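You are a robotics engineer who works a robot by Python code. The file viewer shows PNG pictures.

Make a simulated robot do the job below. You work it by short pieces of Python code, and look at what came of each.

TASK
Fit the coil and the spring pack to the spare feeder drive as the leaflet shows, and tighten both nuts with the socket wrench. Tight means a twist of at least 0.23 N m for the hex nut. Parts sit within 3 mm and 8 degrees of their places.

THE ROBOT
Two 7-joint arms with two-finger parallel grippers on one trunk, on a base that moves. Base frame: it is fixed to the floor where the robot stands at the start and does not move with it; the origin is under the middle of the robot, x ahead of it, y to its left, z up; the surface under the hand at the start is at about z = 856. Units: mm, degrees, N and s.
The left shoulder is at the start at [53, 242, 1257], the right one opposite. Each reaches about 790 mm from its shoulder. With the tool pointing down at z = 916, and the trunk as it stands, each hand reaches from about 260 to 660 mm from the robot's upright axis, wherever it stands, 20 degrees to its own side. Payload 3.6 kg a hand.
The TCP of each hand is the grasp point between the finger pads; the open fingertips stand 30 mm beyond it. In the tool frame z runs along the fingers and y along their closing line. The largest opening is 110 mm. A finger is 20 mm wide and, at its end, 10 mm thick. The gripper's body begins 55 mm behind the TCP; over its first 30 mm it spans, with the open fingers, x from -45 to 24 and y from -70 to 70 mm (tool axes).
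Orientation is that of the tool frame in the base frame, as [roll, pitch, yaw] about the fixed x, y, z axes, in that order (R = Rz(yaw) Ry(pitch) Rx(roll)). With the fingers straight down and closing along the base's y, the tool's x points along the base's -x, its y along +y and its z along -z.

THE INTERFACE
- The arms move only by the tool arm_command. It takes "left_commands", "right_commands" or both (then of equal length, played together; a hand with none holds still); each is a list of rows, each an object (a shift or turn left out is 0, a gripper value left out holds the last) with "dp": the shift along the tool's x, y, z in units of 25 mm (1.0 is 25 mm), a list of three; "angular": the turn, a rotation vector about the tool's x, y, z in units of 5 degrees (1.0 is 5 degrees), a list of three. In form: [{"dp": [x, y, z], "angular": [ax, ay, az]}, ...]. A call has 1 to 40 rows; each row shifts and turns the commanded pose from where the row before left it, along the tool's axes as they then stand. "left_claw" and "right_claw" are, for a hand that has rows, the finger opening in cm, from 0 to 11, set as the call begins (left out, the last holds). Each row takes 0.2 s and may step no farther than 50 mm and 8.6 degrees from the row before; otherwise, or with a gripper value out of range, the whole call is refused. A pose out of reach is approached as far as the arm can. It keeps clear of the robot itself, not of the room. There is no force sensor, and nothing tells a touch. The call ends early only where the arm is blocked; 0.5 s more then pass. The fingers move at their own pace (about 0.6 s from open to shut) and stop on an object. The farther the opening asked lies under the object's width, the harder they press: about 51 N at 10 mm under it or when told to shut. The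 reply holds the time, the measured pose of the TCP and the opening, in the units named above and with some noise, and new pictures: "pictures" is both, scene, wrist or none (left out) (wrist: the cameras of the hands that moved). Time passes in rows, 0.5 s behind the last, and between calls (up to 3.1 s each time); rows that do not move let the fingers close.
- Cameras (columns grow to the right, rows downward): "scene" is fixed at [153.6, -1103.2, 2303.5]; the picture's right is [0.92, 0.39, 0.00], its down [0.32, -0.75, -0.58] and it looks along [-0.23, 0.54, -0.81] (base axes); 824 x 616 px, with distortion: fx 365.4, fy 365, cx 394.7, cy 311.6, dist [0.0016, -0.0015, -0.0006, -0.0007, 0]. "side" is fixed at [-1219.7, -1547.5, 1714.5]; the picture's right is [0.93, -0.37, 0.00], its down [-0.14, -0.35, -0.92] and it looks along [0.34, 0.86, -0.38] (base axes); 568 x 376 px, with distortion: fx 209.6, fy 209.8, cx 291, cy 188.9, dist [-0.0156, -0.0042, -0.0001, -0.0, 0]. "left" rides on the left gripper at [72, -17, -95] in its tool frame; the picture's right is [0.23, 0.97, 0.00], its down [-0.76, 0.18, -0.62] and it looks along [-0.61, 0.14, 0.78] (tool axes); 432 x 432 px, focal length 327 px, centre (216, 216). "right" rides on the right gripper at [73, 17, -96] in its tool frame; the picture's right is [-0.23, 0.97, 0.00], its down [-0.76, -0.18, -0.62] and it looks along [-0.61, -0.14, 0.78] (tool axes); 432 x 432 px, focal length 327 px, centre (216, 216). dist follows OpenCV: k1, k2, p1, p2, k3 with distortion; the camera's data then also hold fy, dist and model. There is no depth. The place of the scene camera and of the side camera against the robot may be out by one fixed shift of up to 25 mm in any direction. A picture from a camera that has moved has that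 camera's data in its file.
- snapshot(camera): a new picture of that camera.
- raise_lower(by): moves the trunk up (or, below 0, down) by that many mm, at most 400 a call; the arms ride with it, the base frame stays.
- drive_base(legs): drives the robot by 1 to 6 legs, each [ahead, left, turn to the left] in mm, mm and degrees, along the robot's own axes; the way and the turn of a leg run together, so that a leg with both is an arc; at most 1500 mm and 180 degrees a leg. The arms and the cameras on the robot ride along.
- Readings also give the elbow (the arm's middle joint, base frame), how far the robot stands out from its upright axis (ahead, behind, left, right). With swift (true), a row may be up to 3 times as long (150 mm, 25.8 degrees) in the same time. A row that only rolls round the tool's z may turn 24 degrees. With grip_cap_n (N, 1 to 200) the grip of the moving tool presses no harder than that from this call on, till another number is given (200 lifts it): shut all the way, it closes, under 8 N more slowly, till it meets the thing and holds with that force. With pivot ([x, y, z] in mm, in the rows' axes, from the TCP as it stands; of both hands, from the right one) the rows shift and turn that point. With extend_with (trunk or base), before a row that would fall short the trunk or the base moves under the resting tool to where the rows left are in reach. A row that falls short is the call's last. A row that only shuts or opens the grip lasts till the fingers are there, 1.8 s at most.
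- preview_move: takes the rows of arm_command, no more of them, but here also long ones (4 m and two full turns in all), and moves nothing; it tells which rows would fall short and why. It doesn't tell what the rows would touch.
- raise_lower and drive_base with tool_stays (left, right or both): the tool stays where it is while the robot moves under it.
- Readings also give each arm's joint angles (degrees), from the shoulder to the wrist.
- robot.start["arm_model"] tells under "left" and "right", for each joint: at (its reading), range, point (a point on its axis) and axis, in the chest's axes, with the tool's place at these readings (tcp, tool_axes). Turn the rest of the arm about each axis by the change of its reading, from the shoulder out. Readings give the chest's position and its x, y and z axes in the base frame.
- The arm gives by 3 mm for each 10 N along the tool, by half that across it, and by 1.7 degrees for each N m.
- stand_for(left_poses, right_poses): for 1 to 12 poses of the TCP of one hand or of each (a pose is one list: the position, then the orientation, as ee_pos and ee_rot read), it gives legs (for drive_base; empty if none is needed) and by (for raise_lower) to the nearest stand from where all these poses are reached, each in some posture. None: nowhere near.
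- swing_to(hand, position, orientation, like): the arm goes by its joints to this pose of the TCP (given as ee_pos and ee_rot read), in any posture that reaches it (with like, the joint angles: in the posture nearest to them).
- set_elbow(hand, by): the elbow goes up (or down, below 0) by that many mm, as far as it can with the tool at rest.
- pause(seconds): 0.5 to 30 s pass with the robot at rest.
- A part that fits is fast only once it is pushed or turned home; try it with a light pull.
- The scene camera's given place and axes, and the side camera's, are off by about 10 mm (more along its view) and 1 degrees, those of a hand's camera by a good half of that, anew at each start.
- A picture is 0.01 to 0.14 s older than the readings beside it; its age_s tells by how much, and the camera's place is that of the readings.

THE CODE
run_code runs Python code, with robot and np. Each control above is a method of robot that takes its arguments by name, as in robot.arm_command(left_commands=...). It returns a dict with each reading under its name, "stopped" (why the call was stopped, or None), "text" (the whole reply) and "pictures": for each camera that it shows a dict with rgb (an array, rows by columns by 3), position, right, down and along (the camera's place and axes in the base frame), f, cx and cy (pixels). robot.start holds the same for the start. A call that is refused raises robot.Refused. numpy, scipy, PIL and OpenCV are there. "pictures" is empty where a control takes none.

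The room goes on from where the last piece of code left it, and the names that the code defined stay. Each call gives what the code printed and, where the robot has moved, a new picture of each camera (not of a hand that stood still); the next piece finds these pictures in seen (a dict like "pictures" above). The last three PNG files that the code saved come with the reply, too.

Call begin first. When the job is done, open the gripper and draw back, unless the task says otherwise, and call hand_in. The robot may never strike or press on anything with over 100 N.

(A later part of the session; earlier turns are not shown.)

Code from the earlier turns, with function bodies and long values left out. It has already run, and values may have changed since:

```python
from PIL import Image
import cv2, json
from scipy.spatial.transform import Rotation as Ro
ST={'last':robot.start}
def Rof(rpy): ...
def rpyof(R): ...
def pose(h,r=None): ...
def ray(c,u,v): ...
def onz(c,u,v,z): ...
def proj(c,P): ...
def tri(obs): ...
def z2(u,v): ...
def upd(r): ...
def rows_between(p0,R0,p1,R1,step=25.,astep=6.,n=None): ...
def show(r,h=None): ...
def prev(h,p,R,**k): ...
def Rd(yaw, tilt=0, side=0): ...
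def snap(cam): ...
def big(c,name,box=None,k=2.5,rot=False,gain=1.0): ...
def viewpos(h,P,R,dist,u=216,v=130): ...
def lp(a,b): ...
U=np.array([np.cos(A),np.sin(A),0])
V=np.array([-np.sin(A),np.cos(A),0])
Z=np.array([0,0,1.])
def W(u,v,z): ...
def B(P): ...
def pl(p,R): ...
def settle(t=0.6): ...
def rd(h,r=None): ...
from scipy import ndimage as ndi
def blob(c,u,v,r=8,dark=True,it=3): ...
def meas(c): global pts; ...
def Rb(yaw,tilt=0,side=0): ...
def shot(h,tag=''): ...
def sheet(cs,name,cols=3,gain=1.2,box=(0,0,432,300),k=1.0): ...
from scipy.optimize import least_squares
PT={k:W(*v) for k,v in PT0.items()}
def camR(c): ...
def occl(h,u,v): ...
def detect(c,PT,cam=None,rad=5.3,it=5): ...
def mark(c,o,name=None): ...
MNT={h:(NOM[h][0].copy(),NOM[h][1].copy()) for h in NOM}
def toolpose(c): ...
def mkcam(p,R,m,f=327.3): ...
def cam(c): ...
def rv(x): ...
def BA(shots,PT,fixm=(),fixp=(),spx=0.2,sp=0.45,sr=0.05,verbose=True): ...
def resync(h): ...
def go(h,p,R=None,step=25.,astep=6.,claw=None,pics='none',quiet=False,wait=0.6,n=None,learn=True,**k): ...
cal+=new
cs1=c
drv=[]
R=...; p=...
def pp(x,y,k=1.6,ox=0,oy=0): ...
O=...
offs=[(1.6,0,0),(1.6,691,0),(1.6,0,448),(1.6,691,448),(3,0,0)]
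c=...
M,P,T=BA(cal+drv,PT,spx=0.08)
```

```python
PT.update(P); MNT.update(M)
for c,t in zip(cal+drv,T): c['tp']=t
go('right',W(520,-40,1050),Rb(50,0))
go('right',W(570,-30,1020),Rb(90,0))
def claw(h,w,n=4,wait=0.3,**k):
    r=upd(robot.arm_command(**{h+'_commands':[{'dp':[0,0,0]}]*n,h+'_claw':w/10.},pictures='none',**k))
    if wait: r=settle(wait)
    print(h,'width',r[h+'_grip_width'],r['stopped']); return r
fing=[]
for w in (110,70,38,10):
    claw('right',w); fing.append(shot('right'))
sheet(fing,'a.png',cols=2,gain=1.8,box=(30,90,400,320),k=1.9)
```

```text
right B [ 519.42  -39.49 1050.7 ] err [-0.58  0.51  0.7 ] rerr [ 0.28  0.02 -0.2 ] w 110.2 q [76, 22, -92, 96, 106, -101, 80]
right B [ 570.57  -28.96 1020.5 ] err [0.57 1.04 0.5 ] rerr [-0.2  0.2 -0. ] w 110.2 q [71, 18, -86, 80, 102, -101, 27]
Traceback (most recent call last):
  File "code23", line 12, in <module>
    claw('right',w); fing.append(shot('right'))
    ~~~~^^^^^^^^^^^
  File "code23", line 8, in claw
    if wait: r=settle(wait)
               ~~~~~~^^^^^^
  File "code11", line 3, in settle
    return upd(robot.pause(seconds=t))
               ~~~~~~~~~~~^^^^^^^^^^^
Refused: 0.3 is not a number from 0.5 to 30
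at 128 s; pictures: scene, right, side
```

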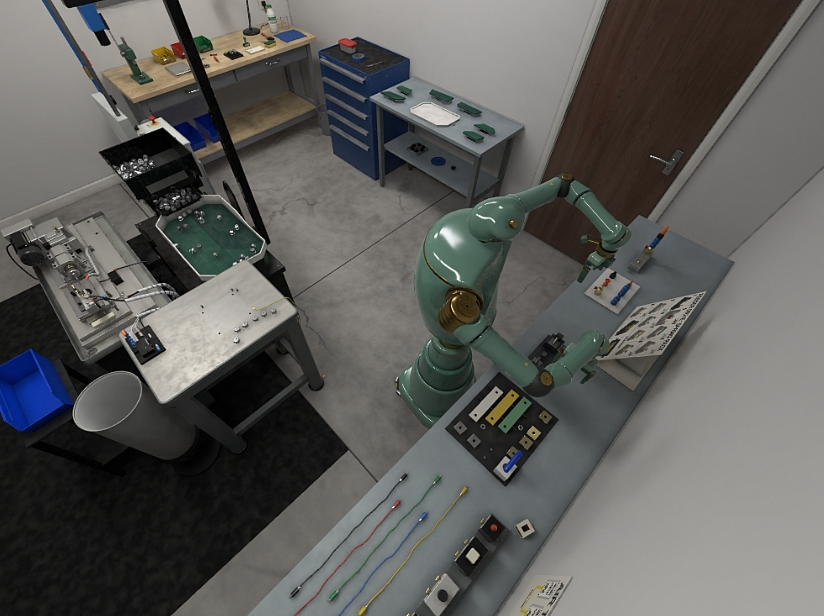

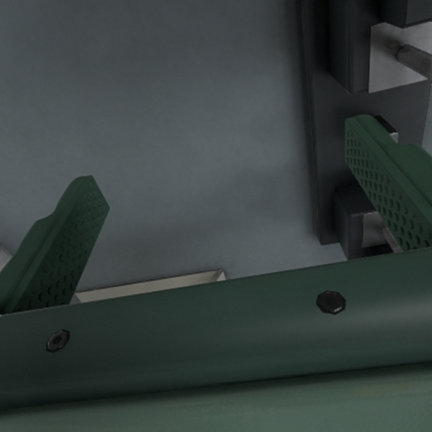

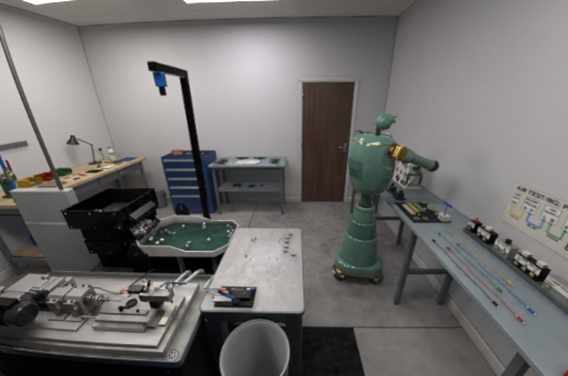

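```python
def settle(t=0.6): return upd(robot.pause(seconds=max(0.5,t)))
fing=[]
for w in (110,70,38,10):
    claw('right',w); fing.append(shot('right'))
sheet(fing,'a.png',cols=2,gain=1.8,box=(30,90,400,320),k=1.9)
```

```text
right width 110.2 None
right width 70.1 None
right width 38.2 None
right width 10.0 None
at 135 s; pictures: scene, right, side, a.png
```

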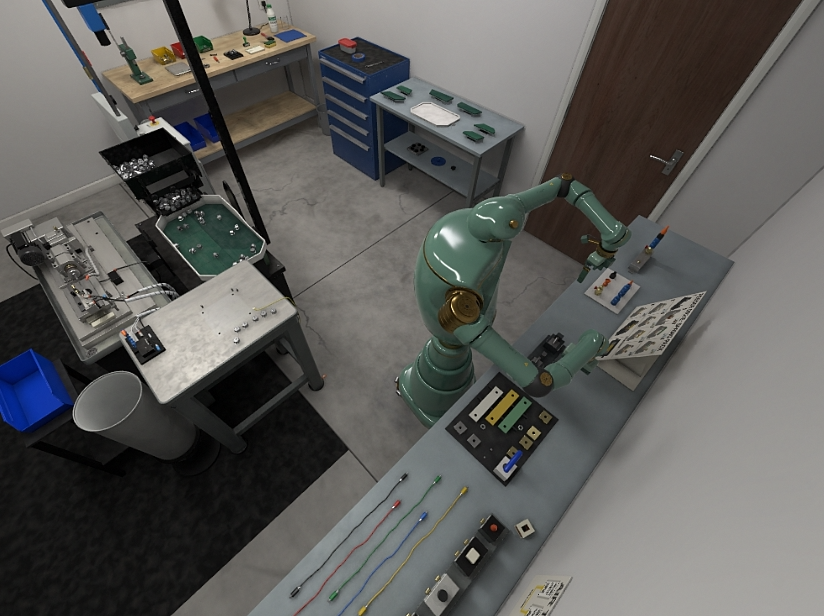

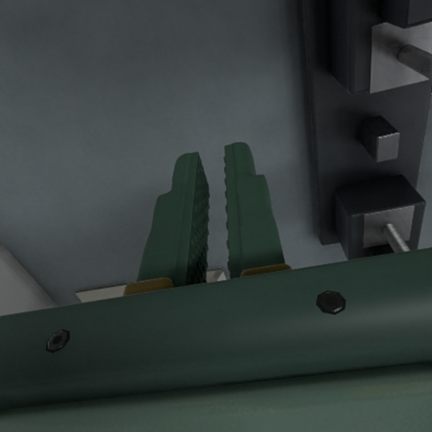

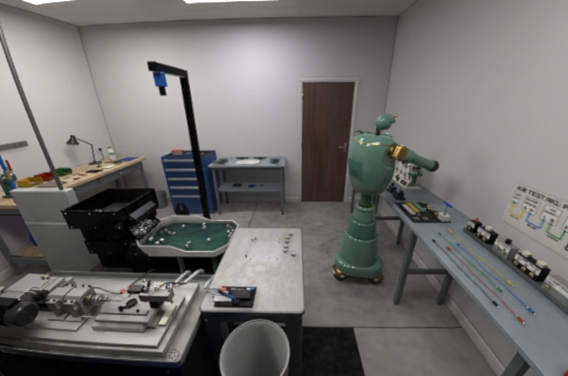

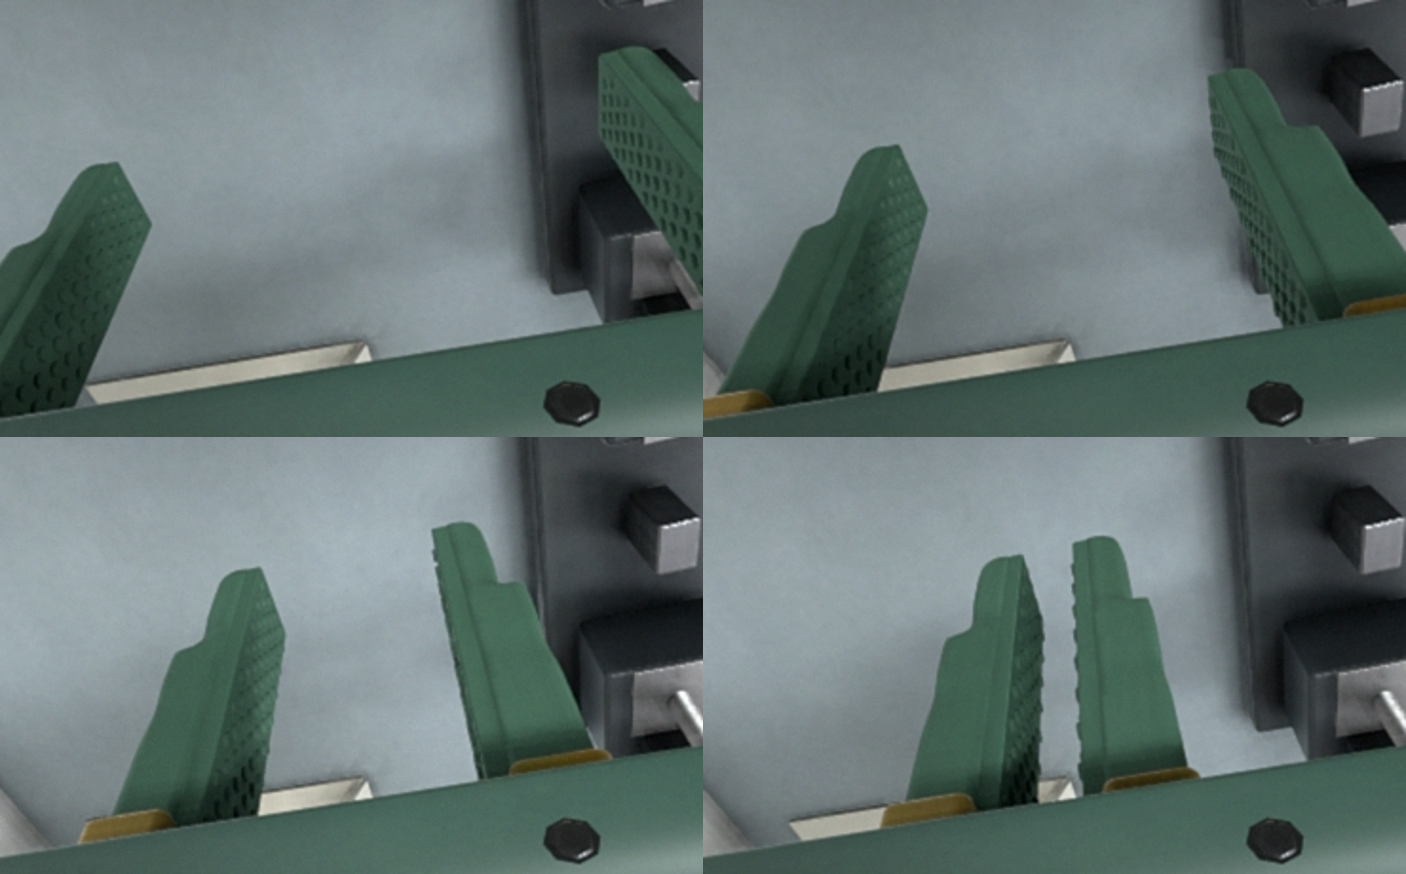

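```python
tc=mkcam(np.zeros(3),np.eye(3),MNT['right'])
def fp(x,y,i): return np.array([(x-703*(i%2))/1.9-0.5+30,(y-437*(i//2))/1.9-0.5+90])
F=dict(Ln=[(118,162),(899,145),(261,568),(1023,555)],Lf=[(152,224),(928,210),(286,634),(1043,622)],Rn=[(599,55),(1208,76),(432,529),(1072,542)],Rf=[(599,136)])
for k,l in F.items():
    s_=-1 if k[0]=='L' else 1; ob=[]
    for i,q in enumerate(l):
        cc=dict(tc); cc['position']=tc['position']-np.array([0,s_*fing[i]['w']/2,0]); ob.append((cc,*fp(*q,i)))
    if len(ob)>1: print(k,tri(ob))
    else: print(k,onz(ob[0][0],ob[0][1],ob[0][2],30))
```

```text
Ln (array([ 9.43, -0.63, 30.  ]), [array([-0.1,  0.1]), array([ 0.2, -0. ]), array([-0. , -0.1]), array([-0.1, -0. ])])
Lf (array([-9.55, -0.63, 30.03]), [array([-0.1, -0.1]), array([ 0.1, -0.5]), array([-0.2,  0. ]), array([0.2, 0.5])])
Rn (array([ 9.86,  1.01, 30.01]), [array([0.2, 0. ]), array([-0.3, -0.1]), array([-0.2, -0.1]), array([0.2, 0.2])])
Rf [-10.05   1.    30.  ]
at 135 s; pictures: none, as the robot has not moved
```

```python
def gray(c):
    if 'g' not in c: c['g']=[ndi.gaussian_filter(c['rgb'][...,i].astype(float),0.5) for i in range(3)]
    return c['g']
def findedges(c,uv,nrm,r=3.,minc=4.):
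    s=np.arange(-r-1,r+1.01,0.25); t=np.stack([-nrm[:,1],nrm[:,0]],1)
    prof=0
    for dt in (-0.8,0,0.8):
        X=uv[:,None,:]+s[None,:,None]*nrm[:,None,:]+dt*t[:,None,:]
        prof=prof+np.stack([ndi.map_coordinates(g,[X[...,1],X[...,0]],order=3,mode='nearest') for g in gray(c)],-1)/3
    g=np.linalg.norm(prof[:,4:]-prof[:,:-4],axis=-1)/np.sqrt(3); ss=s[2:-2]
    gw=g*np.exp(-0.5*(ss/(r*0.9))**2)
    pk=(g[:,1:-1]>=g[:,:-2])&(g[:,1:-1]>=g[:,2:])
    i=np.argmax(gw[:,1:-1]*pk,1)+1; a=np.arange(len(uv))
    y0,y1,y2=g[a,i-1],g[a,i],g[a,i+1]
    d=ss[i]+0.25*0.5*(y0-y2)/np.minimum(y0-2*y1+y2,-1e-6)
    ok=pk.any(1)&(y1>minc)&(np.abs(d)<=r)
    return d,ok,y1
def seg(a,b,n=None,trim=1.5):
    a=np.array(a,float);b=np.array(b,float);L=np.linalg.norm(b-a); t=(b-a)/L
    s=np.linspace(trim,L-trim,n); return a+s[:,None]*t,np.tile(t,(n,1))
def rect(cx,cy,z,hx,hy,n=8,sides=(0,1,2,3)):
    q=[(cx-hx,cy-hy,z),(cx+hx,cy-hy,z),(cx+hx,cy+hy,z),(cx-hx,cy+hy,z)]
    return cat([seg(q[i],q[(i+1)%4],n) for i in sides])
def circ(cx,cy,z,r,n=24):
    a=np.linspace(0,2*np.pi,n,endpoint=False)
    return np.stack([cx+r*np.cos(a),cy+r*np.sin(a),z+0*a],1),np.stack([-np.sin(a),np.cos(a),0*a],1)
def cyl(cx,cy,z0,z1,r,o,n=10):
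    d=np.array([cx-o[0],cy-o[1]]); L=np.linalg.norm(d); d/=L; q=np.array([-d[1],d[0]]); s=min(r/L,0.99); out=[]
    for sg in (-1,1):
        e=np.array([cx,cy])+r*(sg*q*np.sqrt(1-s*s)-d*s); out.append(seg((*e,z0),(*e,z1),n,0))
    return cat(out)
def cat(l): return np.concatenate([x[0] for x in l]),np.concatenate([x[1] for x in l])
def hitbox(P,o,lo,hi,eps=0.6):
    d=o-P; d=d/np.linalg.norm(d,axis=1,keepdims=True); d=np.where(np.abs(d)<1e-9,1e-9,d)
    t1=(np.array(lo)-P)/d;t2=(np.array(hi)-P)/d
    tn=np.minimum(t1,t2).max(1);tf=np.maximum(t1,t2).min(1)
    return (tf>np.maximum(tn,eps))
def hitcyl(P,o,cx,cy,z0,z1,r):
    d=o-P; d=d/np.linalg.norm(d,axis=1,keepdims=True); out=np.zeros(len(P),bool)
    for z in np.linspace(z0,z1,25):
        t=(z-P[:,2])/d[:,2]; Q=P+t[:,None]*d; out|=(t>0.5)&(np.hypot(Q[:,0]-cx,Q[:,1]-cy)<r)
    return out
RB=np.stack([U,V,Z],1)
def fingermask(h,w):
    m=np.zeros((432,432),np.uint8); t=mkcam(np.zeros(3),np.eye(3),MNT[h])
    for s_ in (-1,1):
        for (z0,z1,th,hw) in [(8,30,11,10),(-50,10,20,11)]:
            q=np.array([(x,s_*(w/2+y),z) for x in (-hw,hw) for y in (0,th) for z in (z0,z1)])
            cv2.fillConvexPoly(m,cv2.convexHull(proj(t,q).round().astype(np.int32)),1)
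    body=[(0,312),(432,243),(432,432),(0,432)] if h=='right' else [(0,268),(432,327),(432,432),(0,432)]
    cv2.fillPoly(m,[np.array(body)],1)
    return cv2.dilate(m,np.ones((7,7)))>0
def okpix(c,uv):
    if 'mask' not in c: c['mask']=fingermask(c['h'],c['w'])
    i=np.round(uv).astype(int); ins=(i>4).all(1)&(i<427).all(1); i=np.clip(i,0,431)
    return ins&~c['mask'][i[:,1],i[:,0]]
def EF(shots,model,x0,prior=None,radii=(3,2,1.5),posefree=True,sp=0.45,sr=0.05,spx=0.35,minc=4.,cams=None,verbose=True,names=None):
    # model(x,cam_position,shot)-> points, tangents (base frame), visible
    x0=np.array(x0,float); n=len(x0); tp=[c.get('tp') or toolpose(c) for c in shots]
    x=np.concatenate([x0,np.zeros(6*len(shots) if posefree else 0)])
    def cms(x):
        if cams is not None: return cams
        return [mkcam(p+x[n+6*i:n+6*i+3],rv(x[n+6*i+3:n+6*i+6])@R,MNT[c['h']]) if posefree else mkcam(p,R,MNT[c['h']]) for i,(c,(p,R)) in enumerate(zip(shots,tp))]
    for rad in radii:
        D=[]
        for c,cm in zip(shots,cms(x)):
            P,T,vis=model(x[:n],cm['position'],c,True); uv=proj(cm,P); t=proj(cm,P+0.1*T)-uv; t/=np.linalg.norm(t,axis=1,keepdims=True)+1e-12
            nr=np.stack([-t[:,1],t[:,0]],1); vis=vis&okpix(c,uv)&((P-cm['position'])@cm['along']>20)
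            d,ok,g=findedges(c,uv,nr,rad,minc); ok&=vis
            D.append((ok,(uv+d[:,None]*nr)[ok],nr[ok],np.minimum(1,g[ok]/15.)))
        def res(x):
            r=[]
            for c,cm,(ok,m,nr,w) in zip(shots,cms(x),D):
                P=model(x[:n],cm['position'],c,False)[0]; r.append(w*((proj(cm,P[ok])-m)*nr).sum(1)/spx)
            if posefree: r.append((x[n:].reshape(-1,6)/np.array([sp]*3+[sr]*3)).ravel())
            if prior is not None: r.append((x[:n]-x0)/np.array(prior))
            return np.concatenate(r)
        s=least_squares(res,x,loss='soft_l1',f_scale=1.5,max_nfev=30,x_scale='jac'); x=s.x
    sd=np.sqrt(np.diag(np.linalg.pinv(s.jac.T@s.jac)))
    if verbose:
        print('n',[int(d[0].sum()) for d in D],'med px',round(float(np.median(np.abs(s.fun))*spx),3))
        print('  '.join(f"{(names[i] if names else i)}={x[i]:.2f}({sd[i]:.2f})" for i in range(n)))
    return x[:n],cms(x),D,x[n:].reshape(-1,6)
def overlay(c,uvs,name,box=(0,0,432,300),k=3,gain=1.5,cols=None):
    im=cv2.resize(np.clip(c['rgb'][box[1]:box[3],box[0]:box[2]]*float(gain),0,255).astype(np.uint8),None,fx=k,fy=k,interpolation=cv2.INTER_CUBIC)
    for j,uv in enumerate(uvs):
        for u,v in uv:
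            if abs(u)<2000 and abs(v)<2000: cv2.circle(im,(int(round((u-box[0]+0.5)*k-0.5)),int(round((v-box[1]+0.5)*k-0.5))),1,[(255,0,0),(0,255,0),(0,200,255),(255,255,0)][j%4],-1)
    if name: Image.fromarray(im).save(name)
    return im
def Rz(a): return Ro.from_euler('z',a,degrees=True).as_matrix()
DN=['u','v','yaw','half','zpad','hpad','rs','ztip','rt','zc','hcu','hcv','zk','hku','k0','k1']
def dmodel(x,o,c,wantvis):
    u,v,yaw,half,zp,hp,rs,zt,rt,zc,hcu,hcv,zk,hku,k0,k1=x
    Rm=RB@Rz(yaw); t=W(u,v,0); ol=Rm.T@(o-t); L=[]; tag=[]
    for s_ in (-1,1):
        L.append(rect(0,s_*half,zp,hp,hp,10)); tag+= [0]*40
        L.append(cyl(0,s_*half,zp+6,zt-4,rs,ol)); tag+=[1]*20
        L.append(circ(0,s_*half,zt,rt,20)); tag+=[2]*20
        L.append(rect(0,s_*(k0+k1)/2,zk,hku,(k1-k0)/2,6)); tag+=[3]*24
    L.append(rect(0,0,zc,hcu,hcv,6)); tag+=[4]*24
    P,T=cat(L); tag=np.array(tag); vis=None
    if wantvis:
        vis=np.ones(len(P),bool)
        for s_ in (-1,1):
            a,b=sorted((s_*k0,s_*k1)); vis&=~(hitbox(P,ol,(-hku-1.5,a-1.5,zp-2),(hku+1.5,b+1.5,zk+1))&(tag!=3))
            vis&=~(hitcyl(P,ol,0,s_*half,zp,zt,rs+1.5)&(tag!=1)&(tag!=2))
            if np.hypot(ol[0],ol[1]-s_*half)<35: vis&=~((tag==1)&(P[:,1]*s_>0))
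            # tip rim: only the half away from the camera is a clean outline
            vis&=~((tag==2)&(P[:,1]*s_>0)&((P[:,:2]-[0,s_*half])@(ol[:2]-[0,s_*half])>0))
    return P@Rm.T+t,T@Rm.T,vis
xd0=[457,33.7,0.3,67.8,912,18.7,4.9,953.7,4.5,899,7.8,10.5,938.5,13.5,87.8,107.3]
xd,cm_,D,dv=EF(drv,dmodel,xd0,prior=[2,2,1,1,2,1,1,2,1,2,1,1,2,1,1,1],names=DN); print(dv)
ims=[overlay(c,[proj(m,dmodel(xd,m['position'],c,True)[0][d[0]]),d[1]],None,box=(60,0,432,260),k=2) for c,m,d in zip(drv,cm_,D)]
Image.fromarray(np.vstack([np.hstack(ims[:2]),np.hstack(ims[2:4])])).save('a.png')
```

```text
n [160, 158, 172, 135, 128] med px 0.152
u=457.07(0.27)  v=33.94(0.25)  yaw=0.44(0.03)  half=67.81(0.15)  zpad=911.75(0.54)  hpad=19.14(0.05)  rs=4.72(0.03)  ztip=954.60(0.48)  rt=4.49(0.08)  zc=899.34(0.57)  hcu=7.99(0.05)  hcv=10.88(0.05)  zk=938.74(0.50)  hku=13.84(0.06)  k0=87.42(0.22)  k1=107.73(0.25)
[[ 0.3   0.22 -0.8  -0.04 -0.03  0.04]
 [ 0.19 -0.26 -0.05  0.01 -0.03 -0.04]
 [ 0.03 -0.12 -0.11  0.01 -0.02  0.06]
 [-0.15  0.07  0.2   0.    0.03 -0.  ]
 [-0.41  0.07  0.54  0.07 -0.01 -0.06]]
at 135 s; pictures: a.png
```

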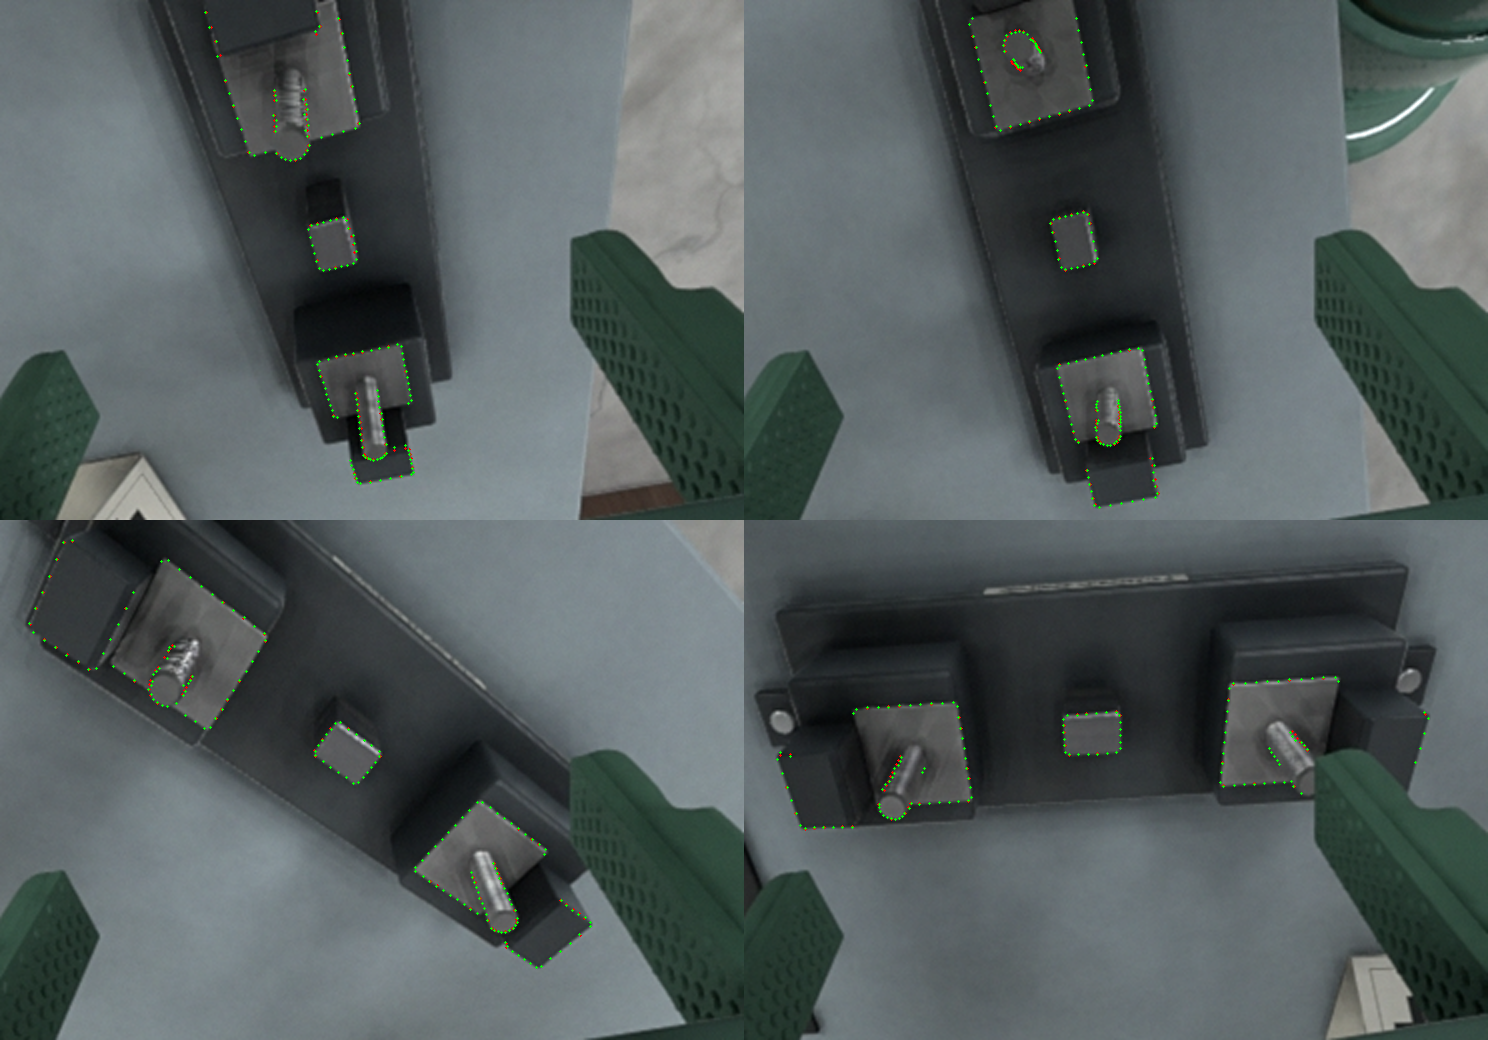

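```python
PN=['u','v','z','yaw','ru','rv','hu','hv','rh','th']
def platemodel(holes=(0,),hole_sep=None):
    def m(x,o,c,wantvis):
        u,v,z,yaw,ru,rv_,hu,hv,rh,th=x
        Rm=RB@Rz(yaw)@rv(np.array([ru,rv_,0])); t=W(u,v,z); ol=Rm.T@(o-t); L=[];
        q=[(-hu,-hv),(hu,-hv),(hu,hv),(-hu,hv)]; nn=[(0,-1),(1,0),(0,1),(-1,0)]; vis=[]
        for i in range(4):
            facing=(ol[:2]-q[i])@nn[i]>0
            n_=20 if (len(holes)>1 and i%2) else 10
            L.append(seg((*q[i],0),(*q[(i+1)%4],0),n_,2.5)); vis+=[not facing]*n_
            L.append(seg((*q[i],-th),(*q[(i+1)%4],-th),n_,2.5)); vis+=[bool(facing and (ol[:2]-q[i])@nn[i]>0.35*ol[2])]*n_
        for hy in holes:
            Pc,Tc=circ(0,hy,0,rh,24); L.append((Pc,Tc))
            near=((Pc[:,:2]-[0,hy])@(ol[:2]-[0,hy]))>0
            vis+=list(near)
        P,T=cat(L); return P@Rm.T+t,T@Rm.T,np.array(vis)
    return m
PARTS={}
good=[c for c in cal]
for k in 'gyw':
    a,b=B(PT[k+'1']),B(PT[k+'2']); m_=(a+b)/2; yaw=np.degrees(np.arctan2(-(a-b)[0],(a-b)[1]))
    x,cm_,D,_=EF(good,platemodel((-67.85,67.85)),[*m_[:2],m_[2]+1,yaw,0,0,19,86.5,5.5,3],prior=[2,2,2,1,.3,.3,2,2,1,1.5],posefree=False,names=PN); PARTS[k]=x
for k in ['s1','s2','s3','s4','p1','p2']:
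    m_=B(PT[k]); tl=26 if k=='s2' else 0
    x,cm_,D,_=EF(good,platemodel(),[*m_[:2],m_[2]+1,0.4,tl,0,19,19,5.5,3 if k[0]=='s' else 8],prior=[2,2,2,3,8 if tl else .3,4 if tl else .3,2,2,1,2],posefree=False,names=PN,radii=(4,3,2,1.5)); PARTS[k]=x
c=cs1; m=cam(c); overlay(c,[proj(m,(lambda r:r[0][r[2]])(platemodel()(PARTS[k],m['position'],c,1))) for k in ['s1','s2','s3','s4']],'a.png',box=(20,20,400,200),k=3.5)
c=cal[9]; m=cam(c); overlay(c,[proj(m,(lambda r:r[0][r[2]])(platemodel((0,) if len(k)>1 else (-67.85,67.85))(PARTS[k],m['position'],c,1))) for k in PARTS],'b.png',box=(0,0,400,280),k=3.3,gain=1)
```

```text
n [54, 64, 54, 54, 64, 64, 61, 61, 65, 61, 52, 55, 73, 30] med px 0.114
u=527.02(0.02)  v=-259.46(0.02)  z=871.32(0.06)  yaw=0.43(0.02)  ru=0.19(0.03)  rv=0.17(0.16)  hu=19.28(0.03)  hv=87.17(0.03)  rh=5.04(0.02)  th=-0.42(0.14)
n [64, 61, 74, 74, 75, 48, 59, 57, 46, 64, 55, 59, 39, 0] med px 0.102
u=474.05(0.02)  v=-270.17(0.03)  z=871.52(0.06)  yaw=0.37(0.01)  ru=0.22(0.04)  rv=-0.19(0.18)  hu=19.23(0.02)  hv=87.16(0.04)  rh=5.08(0.03)  th=-0.40(0.16)
n [61, 63, 54, 40, 35, 11, 0, 37, 62, 49, 43, 35, 41, 0] med px 0.094
u=421.00(0.02)  v=-305.92(0.04)  z=871.48(0.08)  yaw=0.36(0.02)  ru=0.13(0.06)  rv=-0.22(0.21)  hu=19.22(0.03)  hv=87.25(0.05)  rh=5.03(0.03)  th=-0.42(0.18)
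n [42, 52, 42, 52, 34, 46, 42, 39, 20, 24, 52, 42, 52, 29] med px 0.117
u=614.68(0.04)  v=-182.52(0.04)  z=872.51(0.08)  yaw=0.36(0.13)  ru=-0.13(0.20)  rv=0.04(0.19)  hu=19.38(0.05)  hv=19.15(0.06)  rh=4.96(0.04)  th=0.41(0.14)
n [52, 42, 32, 52, 36, 52, 52, 52, 42, 42, 40, 42, 52, 42] med px 0.137
u=618.94(0.04)  v=-267.61(0.04)  z=869.36(0.07)  yaw=0.36(0.12)  ru=30.54(0.19)  rv=0.04(0.24)  hu=19.33(0.05)  hv=19.14(0.04)  rh=4.98(0.04)  th=0.17(0.14)
n [42, 42, 42, 52, 41, 14, 42, 42, 32, 32, 42, 34, 42, 42] med px 0.115
u=619.54(0.03)  v=-319.08(0.02)  z=872.23(0.07)  yaw=0.37(0.11)  ru=-0.17(0.16)  rv=0.20(0.20)  hu=19.39(0.04)  hv=19.30(0.03)  rh=4.98(0.04)  th=0.19(0.14)
n [42, 42, 32, 42, 4, 23, 10, 52, 42, 41, 0, 0, 0, 52] med px 0.11
u=610.79(0.05)  v=-385.26(0.04)  z=872.41(0.10)  yaw=0.30(0.14)  ru=0.05(0.19)  rv=0.09(0.22)  hu=19.46(0.07)  hv=19.30(0.05)  rh=4.96(0.05)  th=0.07(0.18)
n [42, 25, 0, 0, 0, 0, 0, 9, 42, 42, 0, 0, 0, 0] med px 0.074
u=480.01(0.05)  v=-454.30(0.14)  z=867.16(0.27)  yaw=-2.26(0.22)  ru=0.02(0.28)  rv=-0.09(0.27)  hu=19.15(0.08)  hv=19.02(0.15)  rh=5.12(0.09)  th=0.29(0.48)
n [52, 0, 0, 0, 0, 0, 0, 38, 13, 36, 0, 0, 0, 0] med px 0.074
u=411.75(0.06)  v=-453.79(0.12)  z=867.14(0.22)  yaw=-5.72(0.22)  ru=-0.11(0.29)  rv=-0.09(0.27)  hu=19.02(0.06)  hv=19.02(0.13)  rh=5.20(0.09)  th=0.21(0.33)
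at 135 s; pictures: a.png, b.png
```

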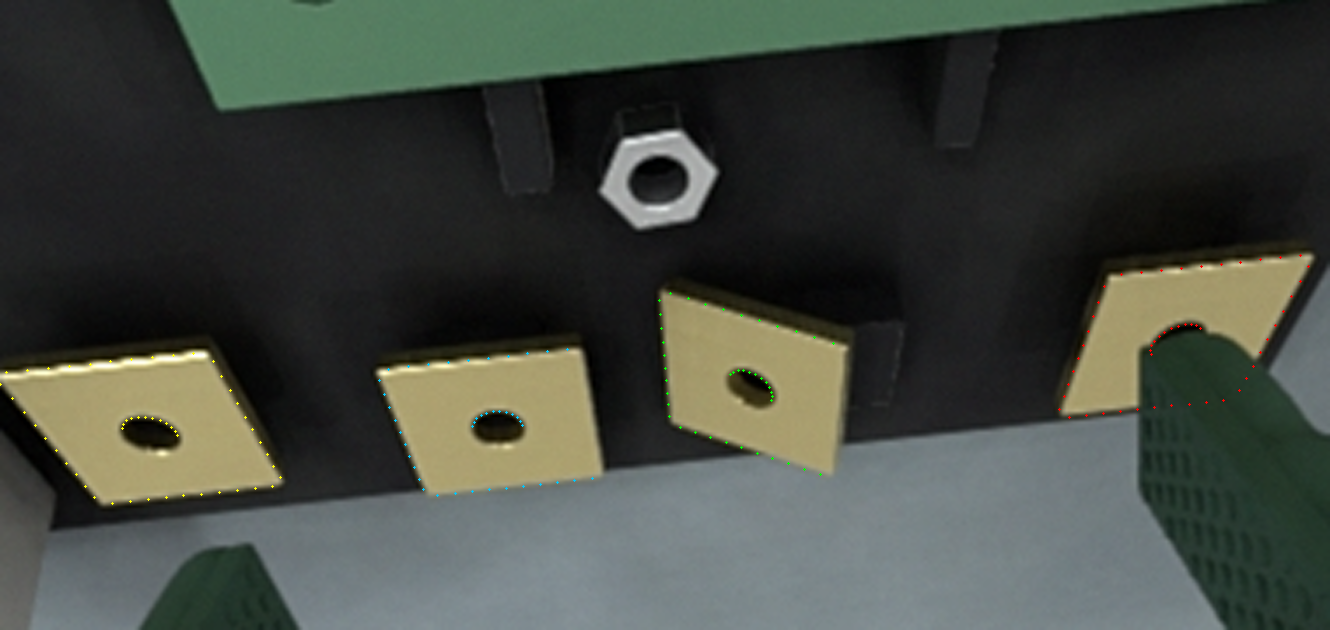

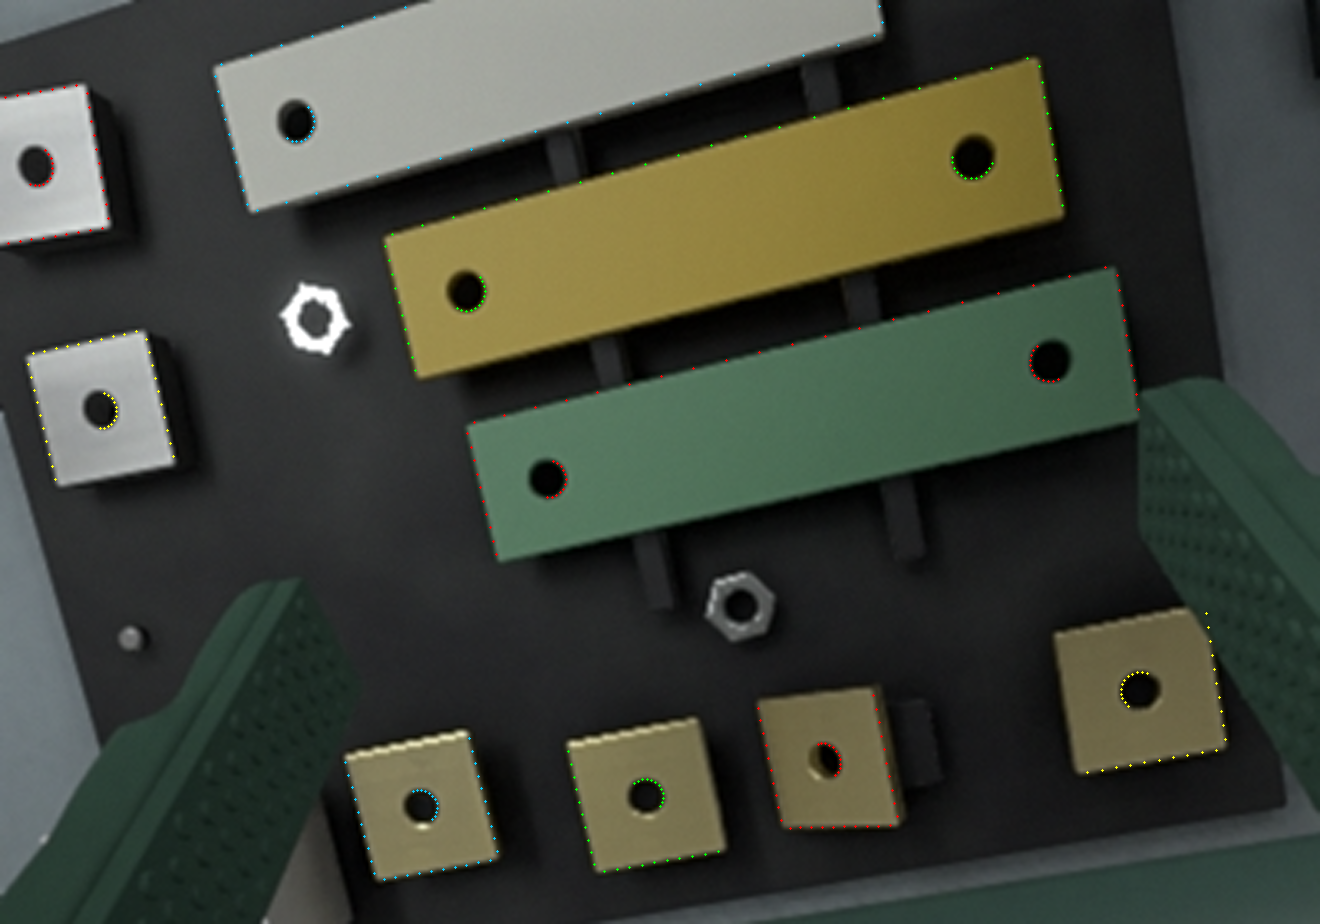

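```python
claw('right',110)
go('right',W(540,-150,1100),Rb(70,0))
go('right',W(560,-400,1130),Rb(30,0))
lv=[]
go('left',W(430,150,1130),Rb(-10,0))
for (yaw,tilt,side,tgt,dist) in [(-10,-10,0,(457,34,920),280),(-10,15,0,(457,34,920),260),(-50,-10,0,(457,34,920),260),(-95,0,0,(457,44,920),260),(-95,30,0,(457,34,930),270),(-55,38,0,(457,34,930),260),(-35,35,0,(457,60,930),250)]:
    R=Rb(yaw,tilt,side); p=viewpos('left',W(*tgt),R,dist,v=125); print(B(p))
    go('left',p,R); c=shot('left'); c['obs']={}; lv.append(c)
    if not ST['ok']: break
sheet(lv,'a.png',cols=3,gain=1.6,box=(0,0,432,290),k=1.05)
```

```text
right width 109.9 None
right B [ 540.24 -149.71 1098.7 ] err [ 0.24  0.29 -1.3 ] rerr [ 0.19 -0.07  0.2 ] w 109.9 q [80, 42, -88, 114, 113, -107, 58]
right B [ 560.   -400.75 1130.6 ] err [ 0.   -0.75  0.6 ] rerr [ 0.31  0.06 -0.1 ] w 109.9 q [79, 88, -84, 124, 117, -101, 60]
left B [ 430.41  150.76 1131.8 ] err [0.41 0.76 1.8 ] rerr [ 0.08 -0.12  0.3 ] w 109.9 q [97, 38, -103, 110, 119, -95, 67]
[ 450.1    27.22 1086.3 ]
left B [ 448.44   26.64 1086.5 ] err [-1.66 -0.58  0.2 ] rerr [-0.15 -0.28 -0.08] w 109.9 q [93, 13, -107, 95, 126, -96, 77]
[ 393.64   38.98 1052.52]
left B [ 391.98   39.61 1053.3 ] err [-1.66  0.63  0.78] rerr [ 0.08 -0.12  0.13] w 109.9 q [87, 29, -110, 126, 81, -83, 96]
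[ 451.48   31.1  1066.84]
left B [ 450.3    29.93 1065.9 ] err [-1.17 -1.17 -0.94] rerr [-0.05  0.22 -0.37] w 109.9 q [92, 11, -108, 95, 120, -98, 41]
[ 453.26   71.24 1064.38]
left B [ 453.3    72.26 1062.2 ] err [ 0.04  1.03 -2.18] rerr [-0.11 -0.09 -0.1 ] w 109.9 q [84, 24, -98, 102, 108, -96, -10]
[ 459.04  137.52 1047.71]
left B [ 460.74  139.95 1047.5 ] err [ 1.7   2.44 -0.21] rerr [ 0.11  0.08 -0.05] w 109.9 q [70, 38, -83, 88, 127, -86, -50]
[ 388.9   120.62 1027.27]
left B [ 388.67  121.64 1027.7 ] err [-0.23  1.01  0.43] rerr [ 0.08  0.06 -0.2 ] w 109.9 q [55, 58, -82, 118, 89, -50, -10]
[ 375.06  111.01 1027.53]
left B [ 376.22  112.33 1027.7 ] err [1.15 1.32 0.17] rerr [-0.11 -0.16 -0.  ] w 109.9 q [49, 58, -80, 129, 62, -58, 33]
at 161 s; pictures: scene, right, left, side, a.png
```

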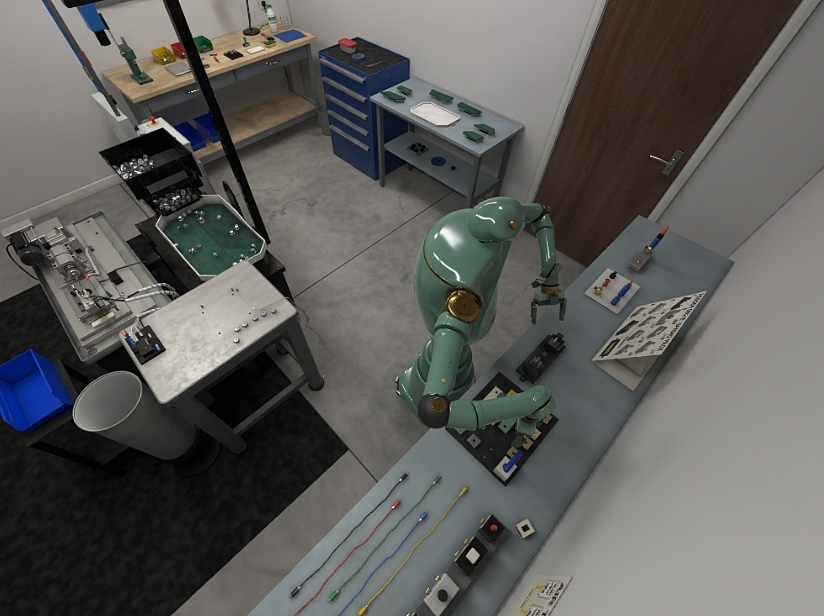

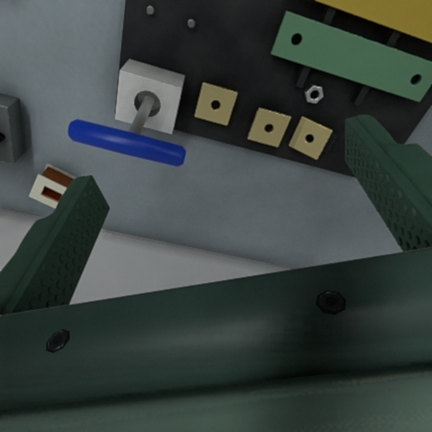

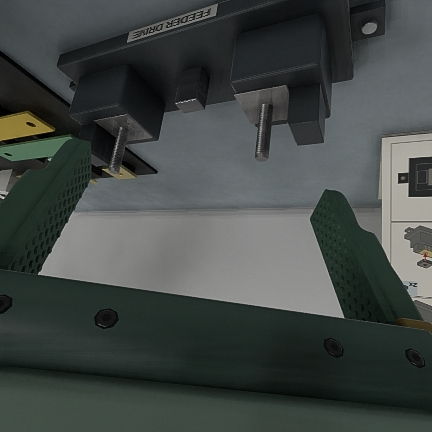

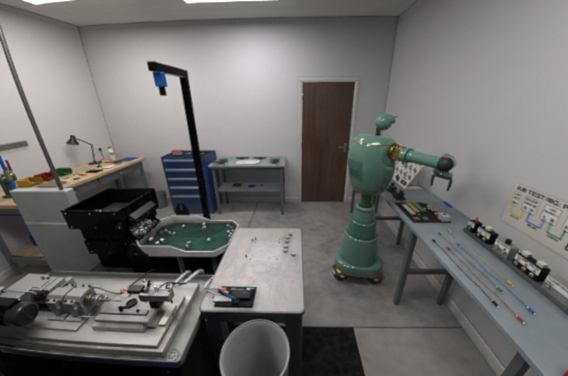

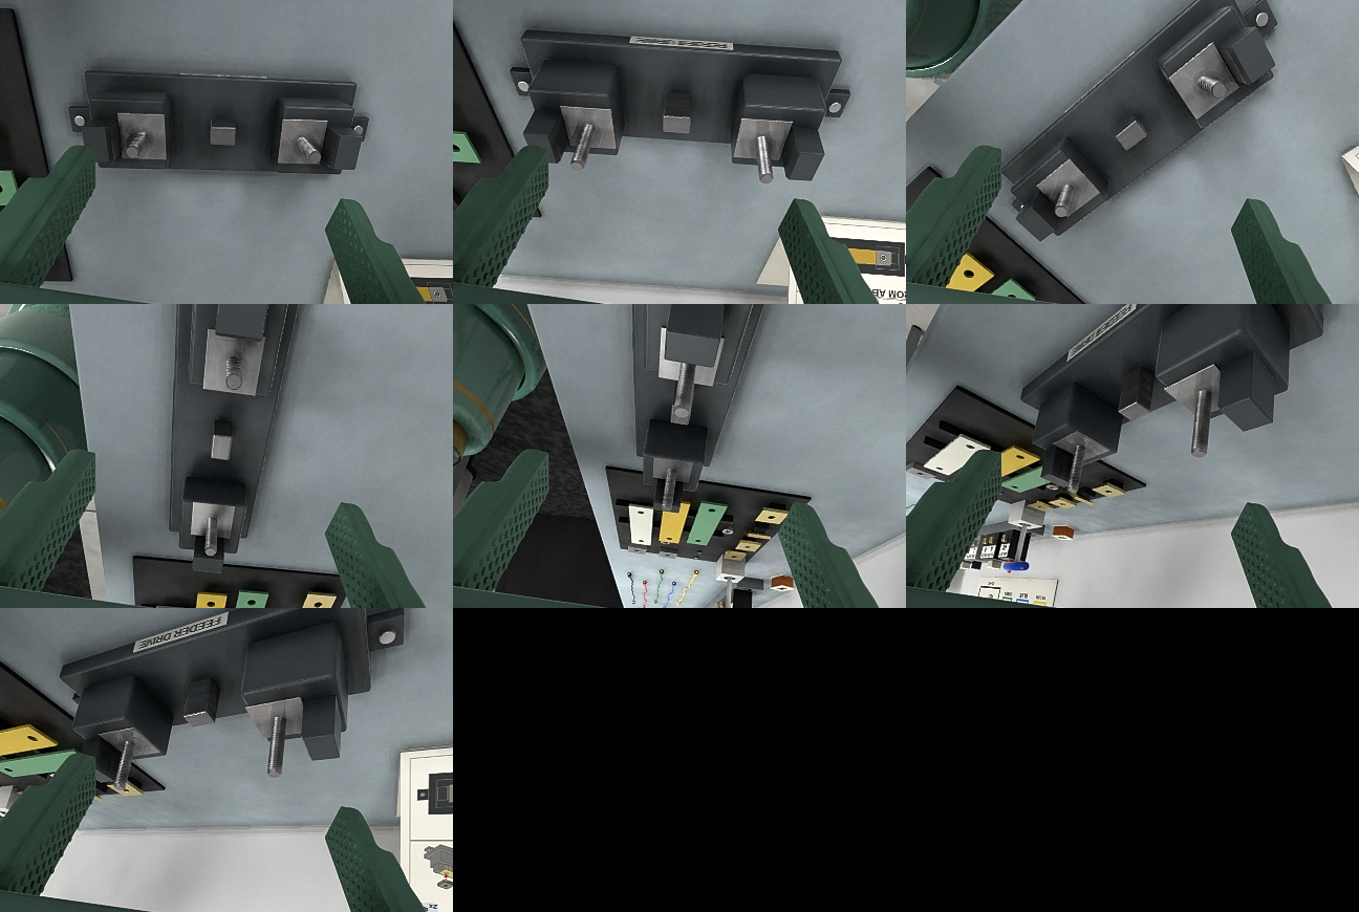

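```python
def vispts(model,x,m,c):
    P,T,vis=model(x,m['position'],c,True); return proj(m,P[vis])
ims=[overlay(c,[vispts(dmodel,xd,cam(c),c)],None,box=(40,0,400,260),k=1.9) for c in [lv[i] for i in (1,2,3,6)]]
Image.fromarray(np.vstack([np.hstack(ims[:2]),np.hstack(ims[2:4])])).save('a.png')
```

```text
at 161 s; pictures: a.png
```

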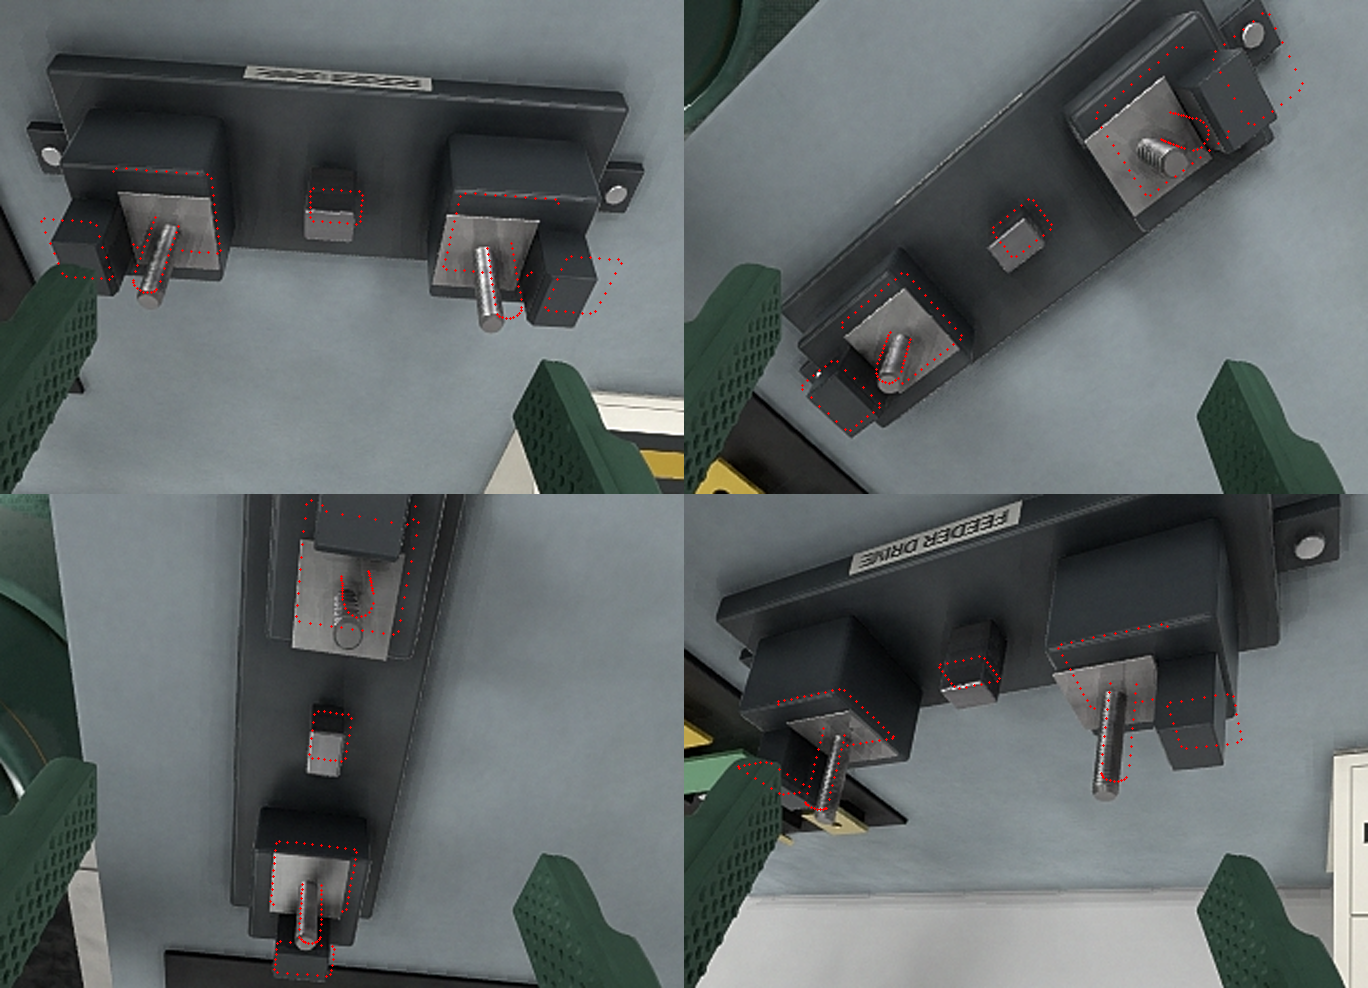

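```python
def DW(x,y,z): return W(xd[0],xd[1],0)+RB@Rz(xd[2])@np.array([x,y,z],float)
for s_,nm in ((-1,'A'),(1,'B')):
    for a,an in ((-1,'m'),(1,'p')):
        for b,bn in ((-1,'m'),(1,'p')): PT[nm+an+bn]=DW(19*a,s_*xd[3]+19*b,xd[4])
    PT['t'+nm]=DW(0,s_*xd[3],xd[7])
OL={1:dict(Amm=(118,192),Amp=(213,198),App=(219,269),Bmm=(447,214),Bmp=(539,219),Bpm=(439,288),tA=(148,298),tB=(491,322)),
2:dict(Bmm=(1084,138),Bmp=(1163,78),Bpm=(1138,215),Amm=(846,335),Amp=(903,290),App=(957,356),tB=(1174,163),tA=(889,382)),
3:dict(Bmm=(292,648),Bpm=(387,660),Bmp=(301,540),Amp=(272,853),App=(344,859),tB=(347,634),tA=(306,941)),
6:dict(Bmm=(1053,673),Bmp=(1156,656),tB=(1105,793),tA=(826,817),Amm=(787,720),Amp=(848,712))}
for j,(i,o) in enumerate(OL.items()):
    lv[i]['obs']={k:pp(*v,1.9,684*(j%2),494*(j//2))+[40,0] for k,v in o.items()}; lv[i]['spx']=0.5
fx=[k for k in PT if k[0] in 'ABt']
M,P,T=BA([lv[i] for i in OL],PT,fixp=fx); MNT['left']=M['left']
def EF2(shots,model,x0,prior,hs=('left',),**k):
    # as EF, with the camera mounts free too
    n=len(x0); M0=dict(MNT); x=np.concatenate([x0,np.zeros(6*len(hs)+6*len(shots))]); m=n+6*len(hs); tp=[c.get('tp') or toolpose(c) for c in shots]
    def mm(x):
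        M=dict(M0)
        for j,h in enumerate(hs): M[h]=(M0[h][0]+x[n+6*j:n+6*j+3],rv(x[n+6*j+3:n+6*j+6])@M0[h][1])
        return M
    def cms(x):
        M=mm(x); return [mkcam(p+x[m+6*i:m+6*i+3],rv(x[m+6*i+3:m+6*i+6])@R,M[c['h']]) for i,(c,(p,R)) in enumerate(zip(shots,tp))]
    for rad in (3,2,1.5):
        D=[]
        for c,cm in zip(shots,cms(x)):
            P,T,vis=model(x[:n],cm['position'],c,True); uv=proj(cm,P); t=proj(cm,P+0.1*T)-uv; t/=np.linalg.norm(t,axis=1,keepdims=True)+1e-12
            nr=np.stack([-t[:,1],t[:,0]],1); vis=vis&okpix(c,uv); d,ok,g=findedges(c,uv,nr,rad,4); ok&=vis
            D.append((ok,(uv+d[:,None]*nr)[ok],nr[ok],np.minimum(1,g[ok]/15.)))
        def res(x):
            r=[w*((proj(cm,model(x[:n],cm['position'],c,False)[0][ok])-q)*nr).sum(1)/0.35 for c,cm,(ok,q,nr,w) in zip(shots,cms(x),D)]
            return np.concatenate(r+[(x[m:].reshape(-1,6)/np.array([.45]*3+[.05]*3)).ravel(),(x[:n]-x0)/np.array(prior),x[n:m]/5])
        s=least_squares(res,x,loss='soft_l1',f_scale=1.5,max_nfev=20,x_scale='jac'); x=s.x
    sd=np.sqrt(np.diag(np.linalg.pinv(s.jac.T@s.jac)))
    print('med',np.median(np.abs(s.fun))*.35,'mount',x[n:m],sd[n:m]); print('  '.join(f"{DN[i]}={x[i]:.2f}({sd[i]:.2f})" for i in range(n))); print(x[m:].reshape(-1,6))
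    return x[:n],mm(x),cms(x),D
xd2,M,cm_,D=EF2(lv+drv,dmodel,xd,[1]*len(xd))
print(M['left'][0])
ims=[overlay(lv[i],[vispts(dmodel,xd2,cm_[i],lv[i]),D[i][1]],None,box=(40,0,400,260),k=1.9) for i in (1,4,5,6)]
Image.fromarray(np.vstack([np.hstack(ims[:2]),np.hstack(ims[2:4])])).save('a.png')
```

```text
left mount d [ 10.52  -0.36 -10.68   0.04   0.44  -0.1 ] sd [0.94 1.02 0.67 0.2  0.22 0.11]
px rms [0.5, 0.58, 0.38, 0.34]
pose dev rms [0.8  0.32 0.18 0.02 0.02 0.01]
med 0.18767229290706677 mount [ 1.37  0.19  1.49 -0.03 -0.3   0.2 ] [0.38 0.36 0.35 0.04 0.04 0.04]
u=457.21(0.21)  v=33.97(0.19)  yaw=0.43(0.03)  half=67.88(0.10)  zpad=911.42(0.33)  hpad=19.10(0.03)  rs=4.68(0.02)  ztip=954.76(0.29)  rt=4.33(0.04)  zc=899.11(0.34)  hcu=7.90(0.03)  hcv=10.86(0.04)  zk=939.06(0.30)  hku=13.88(0.03)  k0=89.13(0.15)  k1=107.51(0.16)
[[ 0.    1.2  -0.42  0.02 -0.03  0.11]
 [ 0.33  0.22 -0.03  0.08 -0.01 -0.04]
 [ 0.5  -0.24  0.09 -0.01  0.01  0.09]
 [ 0.47  0.5   0.41 -0.02 -0.02 -0.01]
 [-0.62 -0.14  0.64 -0.01  0.   -0.04]
 [-0.32 -0.16 -0.13  0.   -0.   -0.01]
 [-1.22 -0.31 -0.21  0.    0.03 -0.06]
 [ 0.25 -0.1  -0.67 -0.04 -0.04  0.03]
 [ 0.3  -0.31 -0.14  0.01 -0.03 -0.04]
 [ 0.11 -0.2  -0.07  0.    0.    0.04]
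 [-0.05  0.06  0.13 -0.    0.03  0.01]
 [-0.41  0.12  0.45  0.05  0.01 -0.06]]
[  84.29  -17.37 -104.19]
at 161 s; pictures: a.png
```

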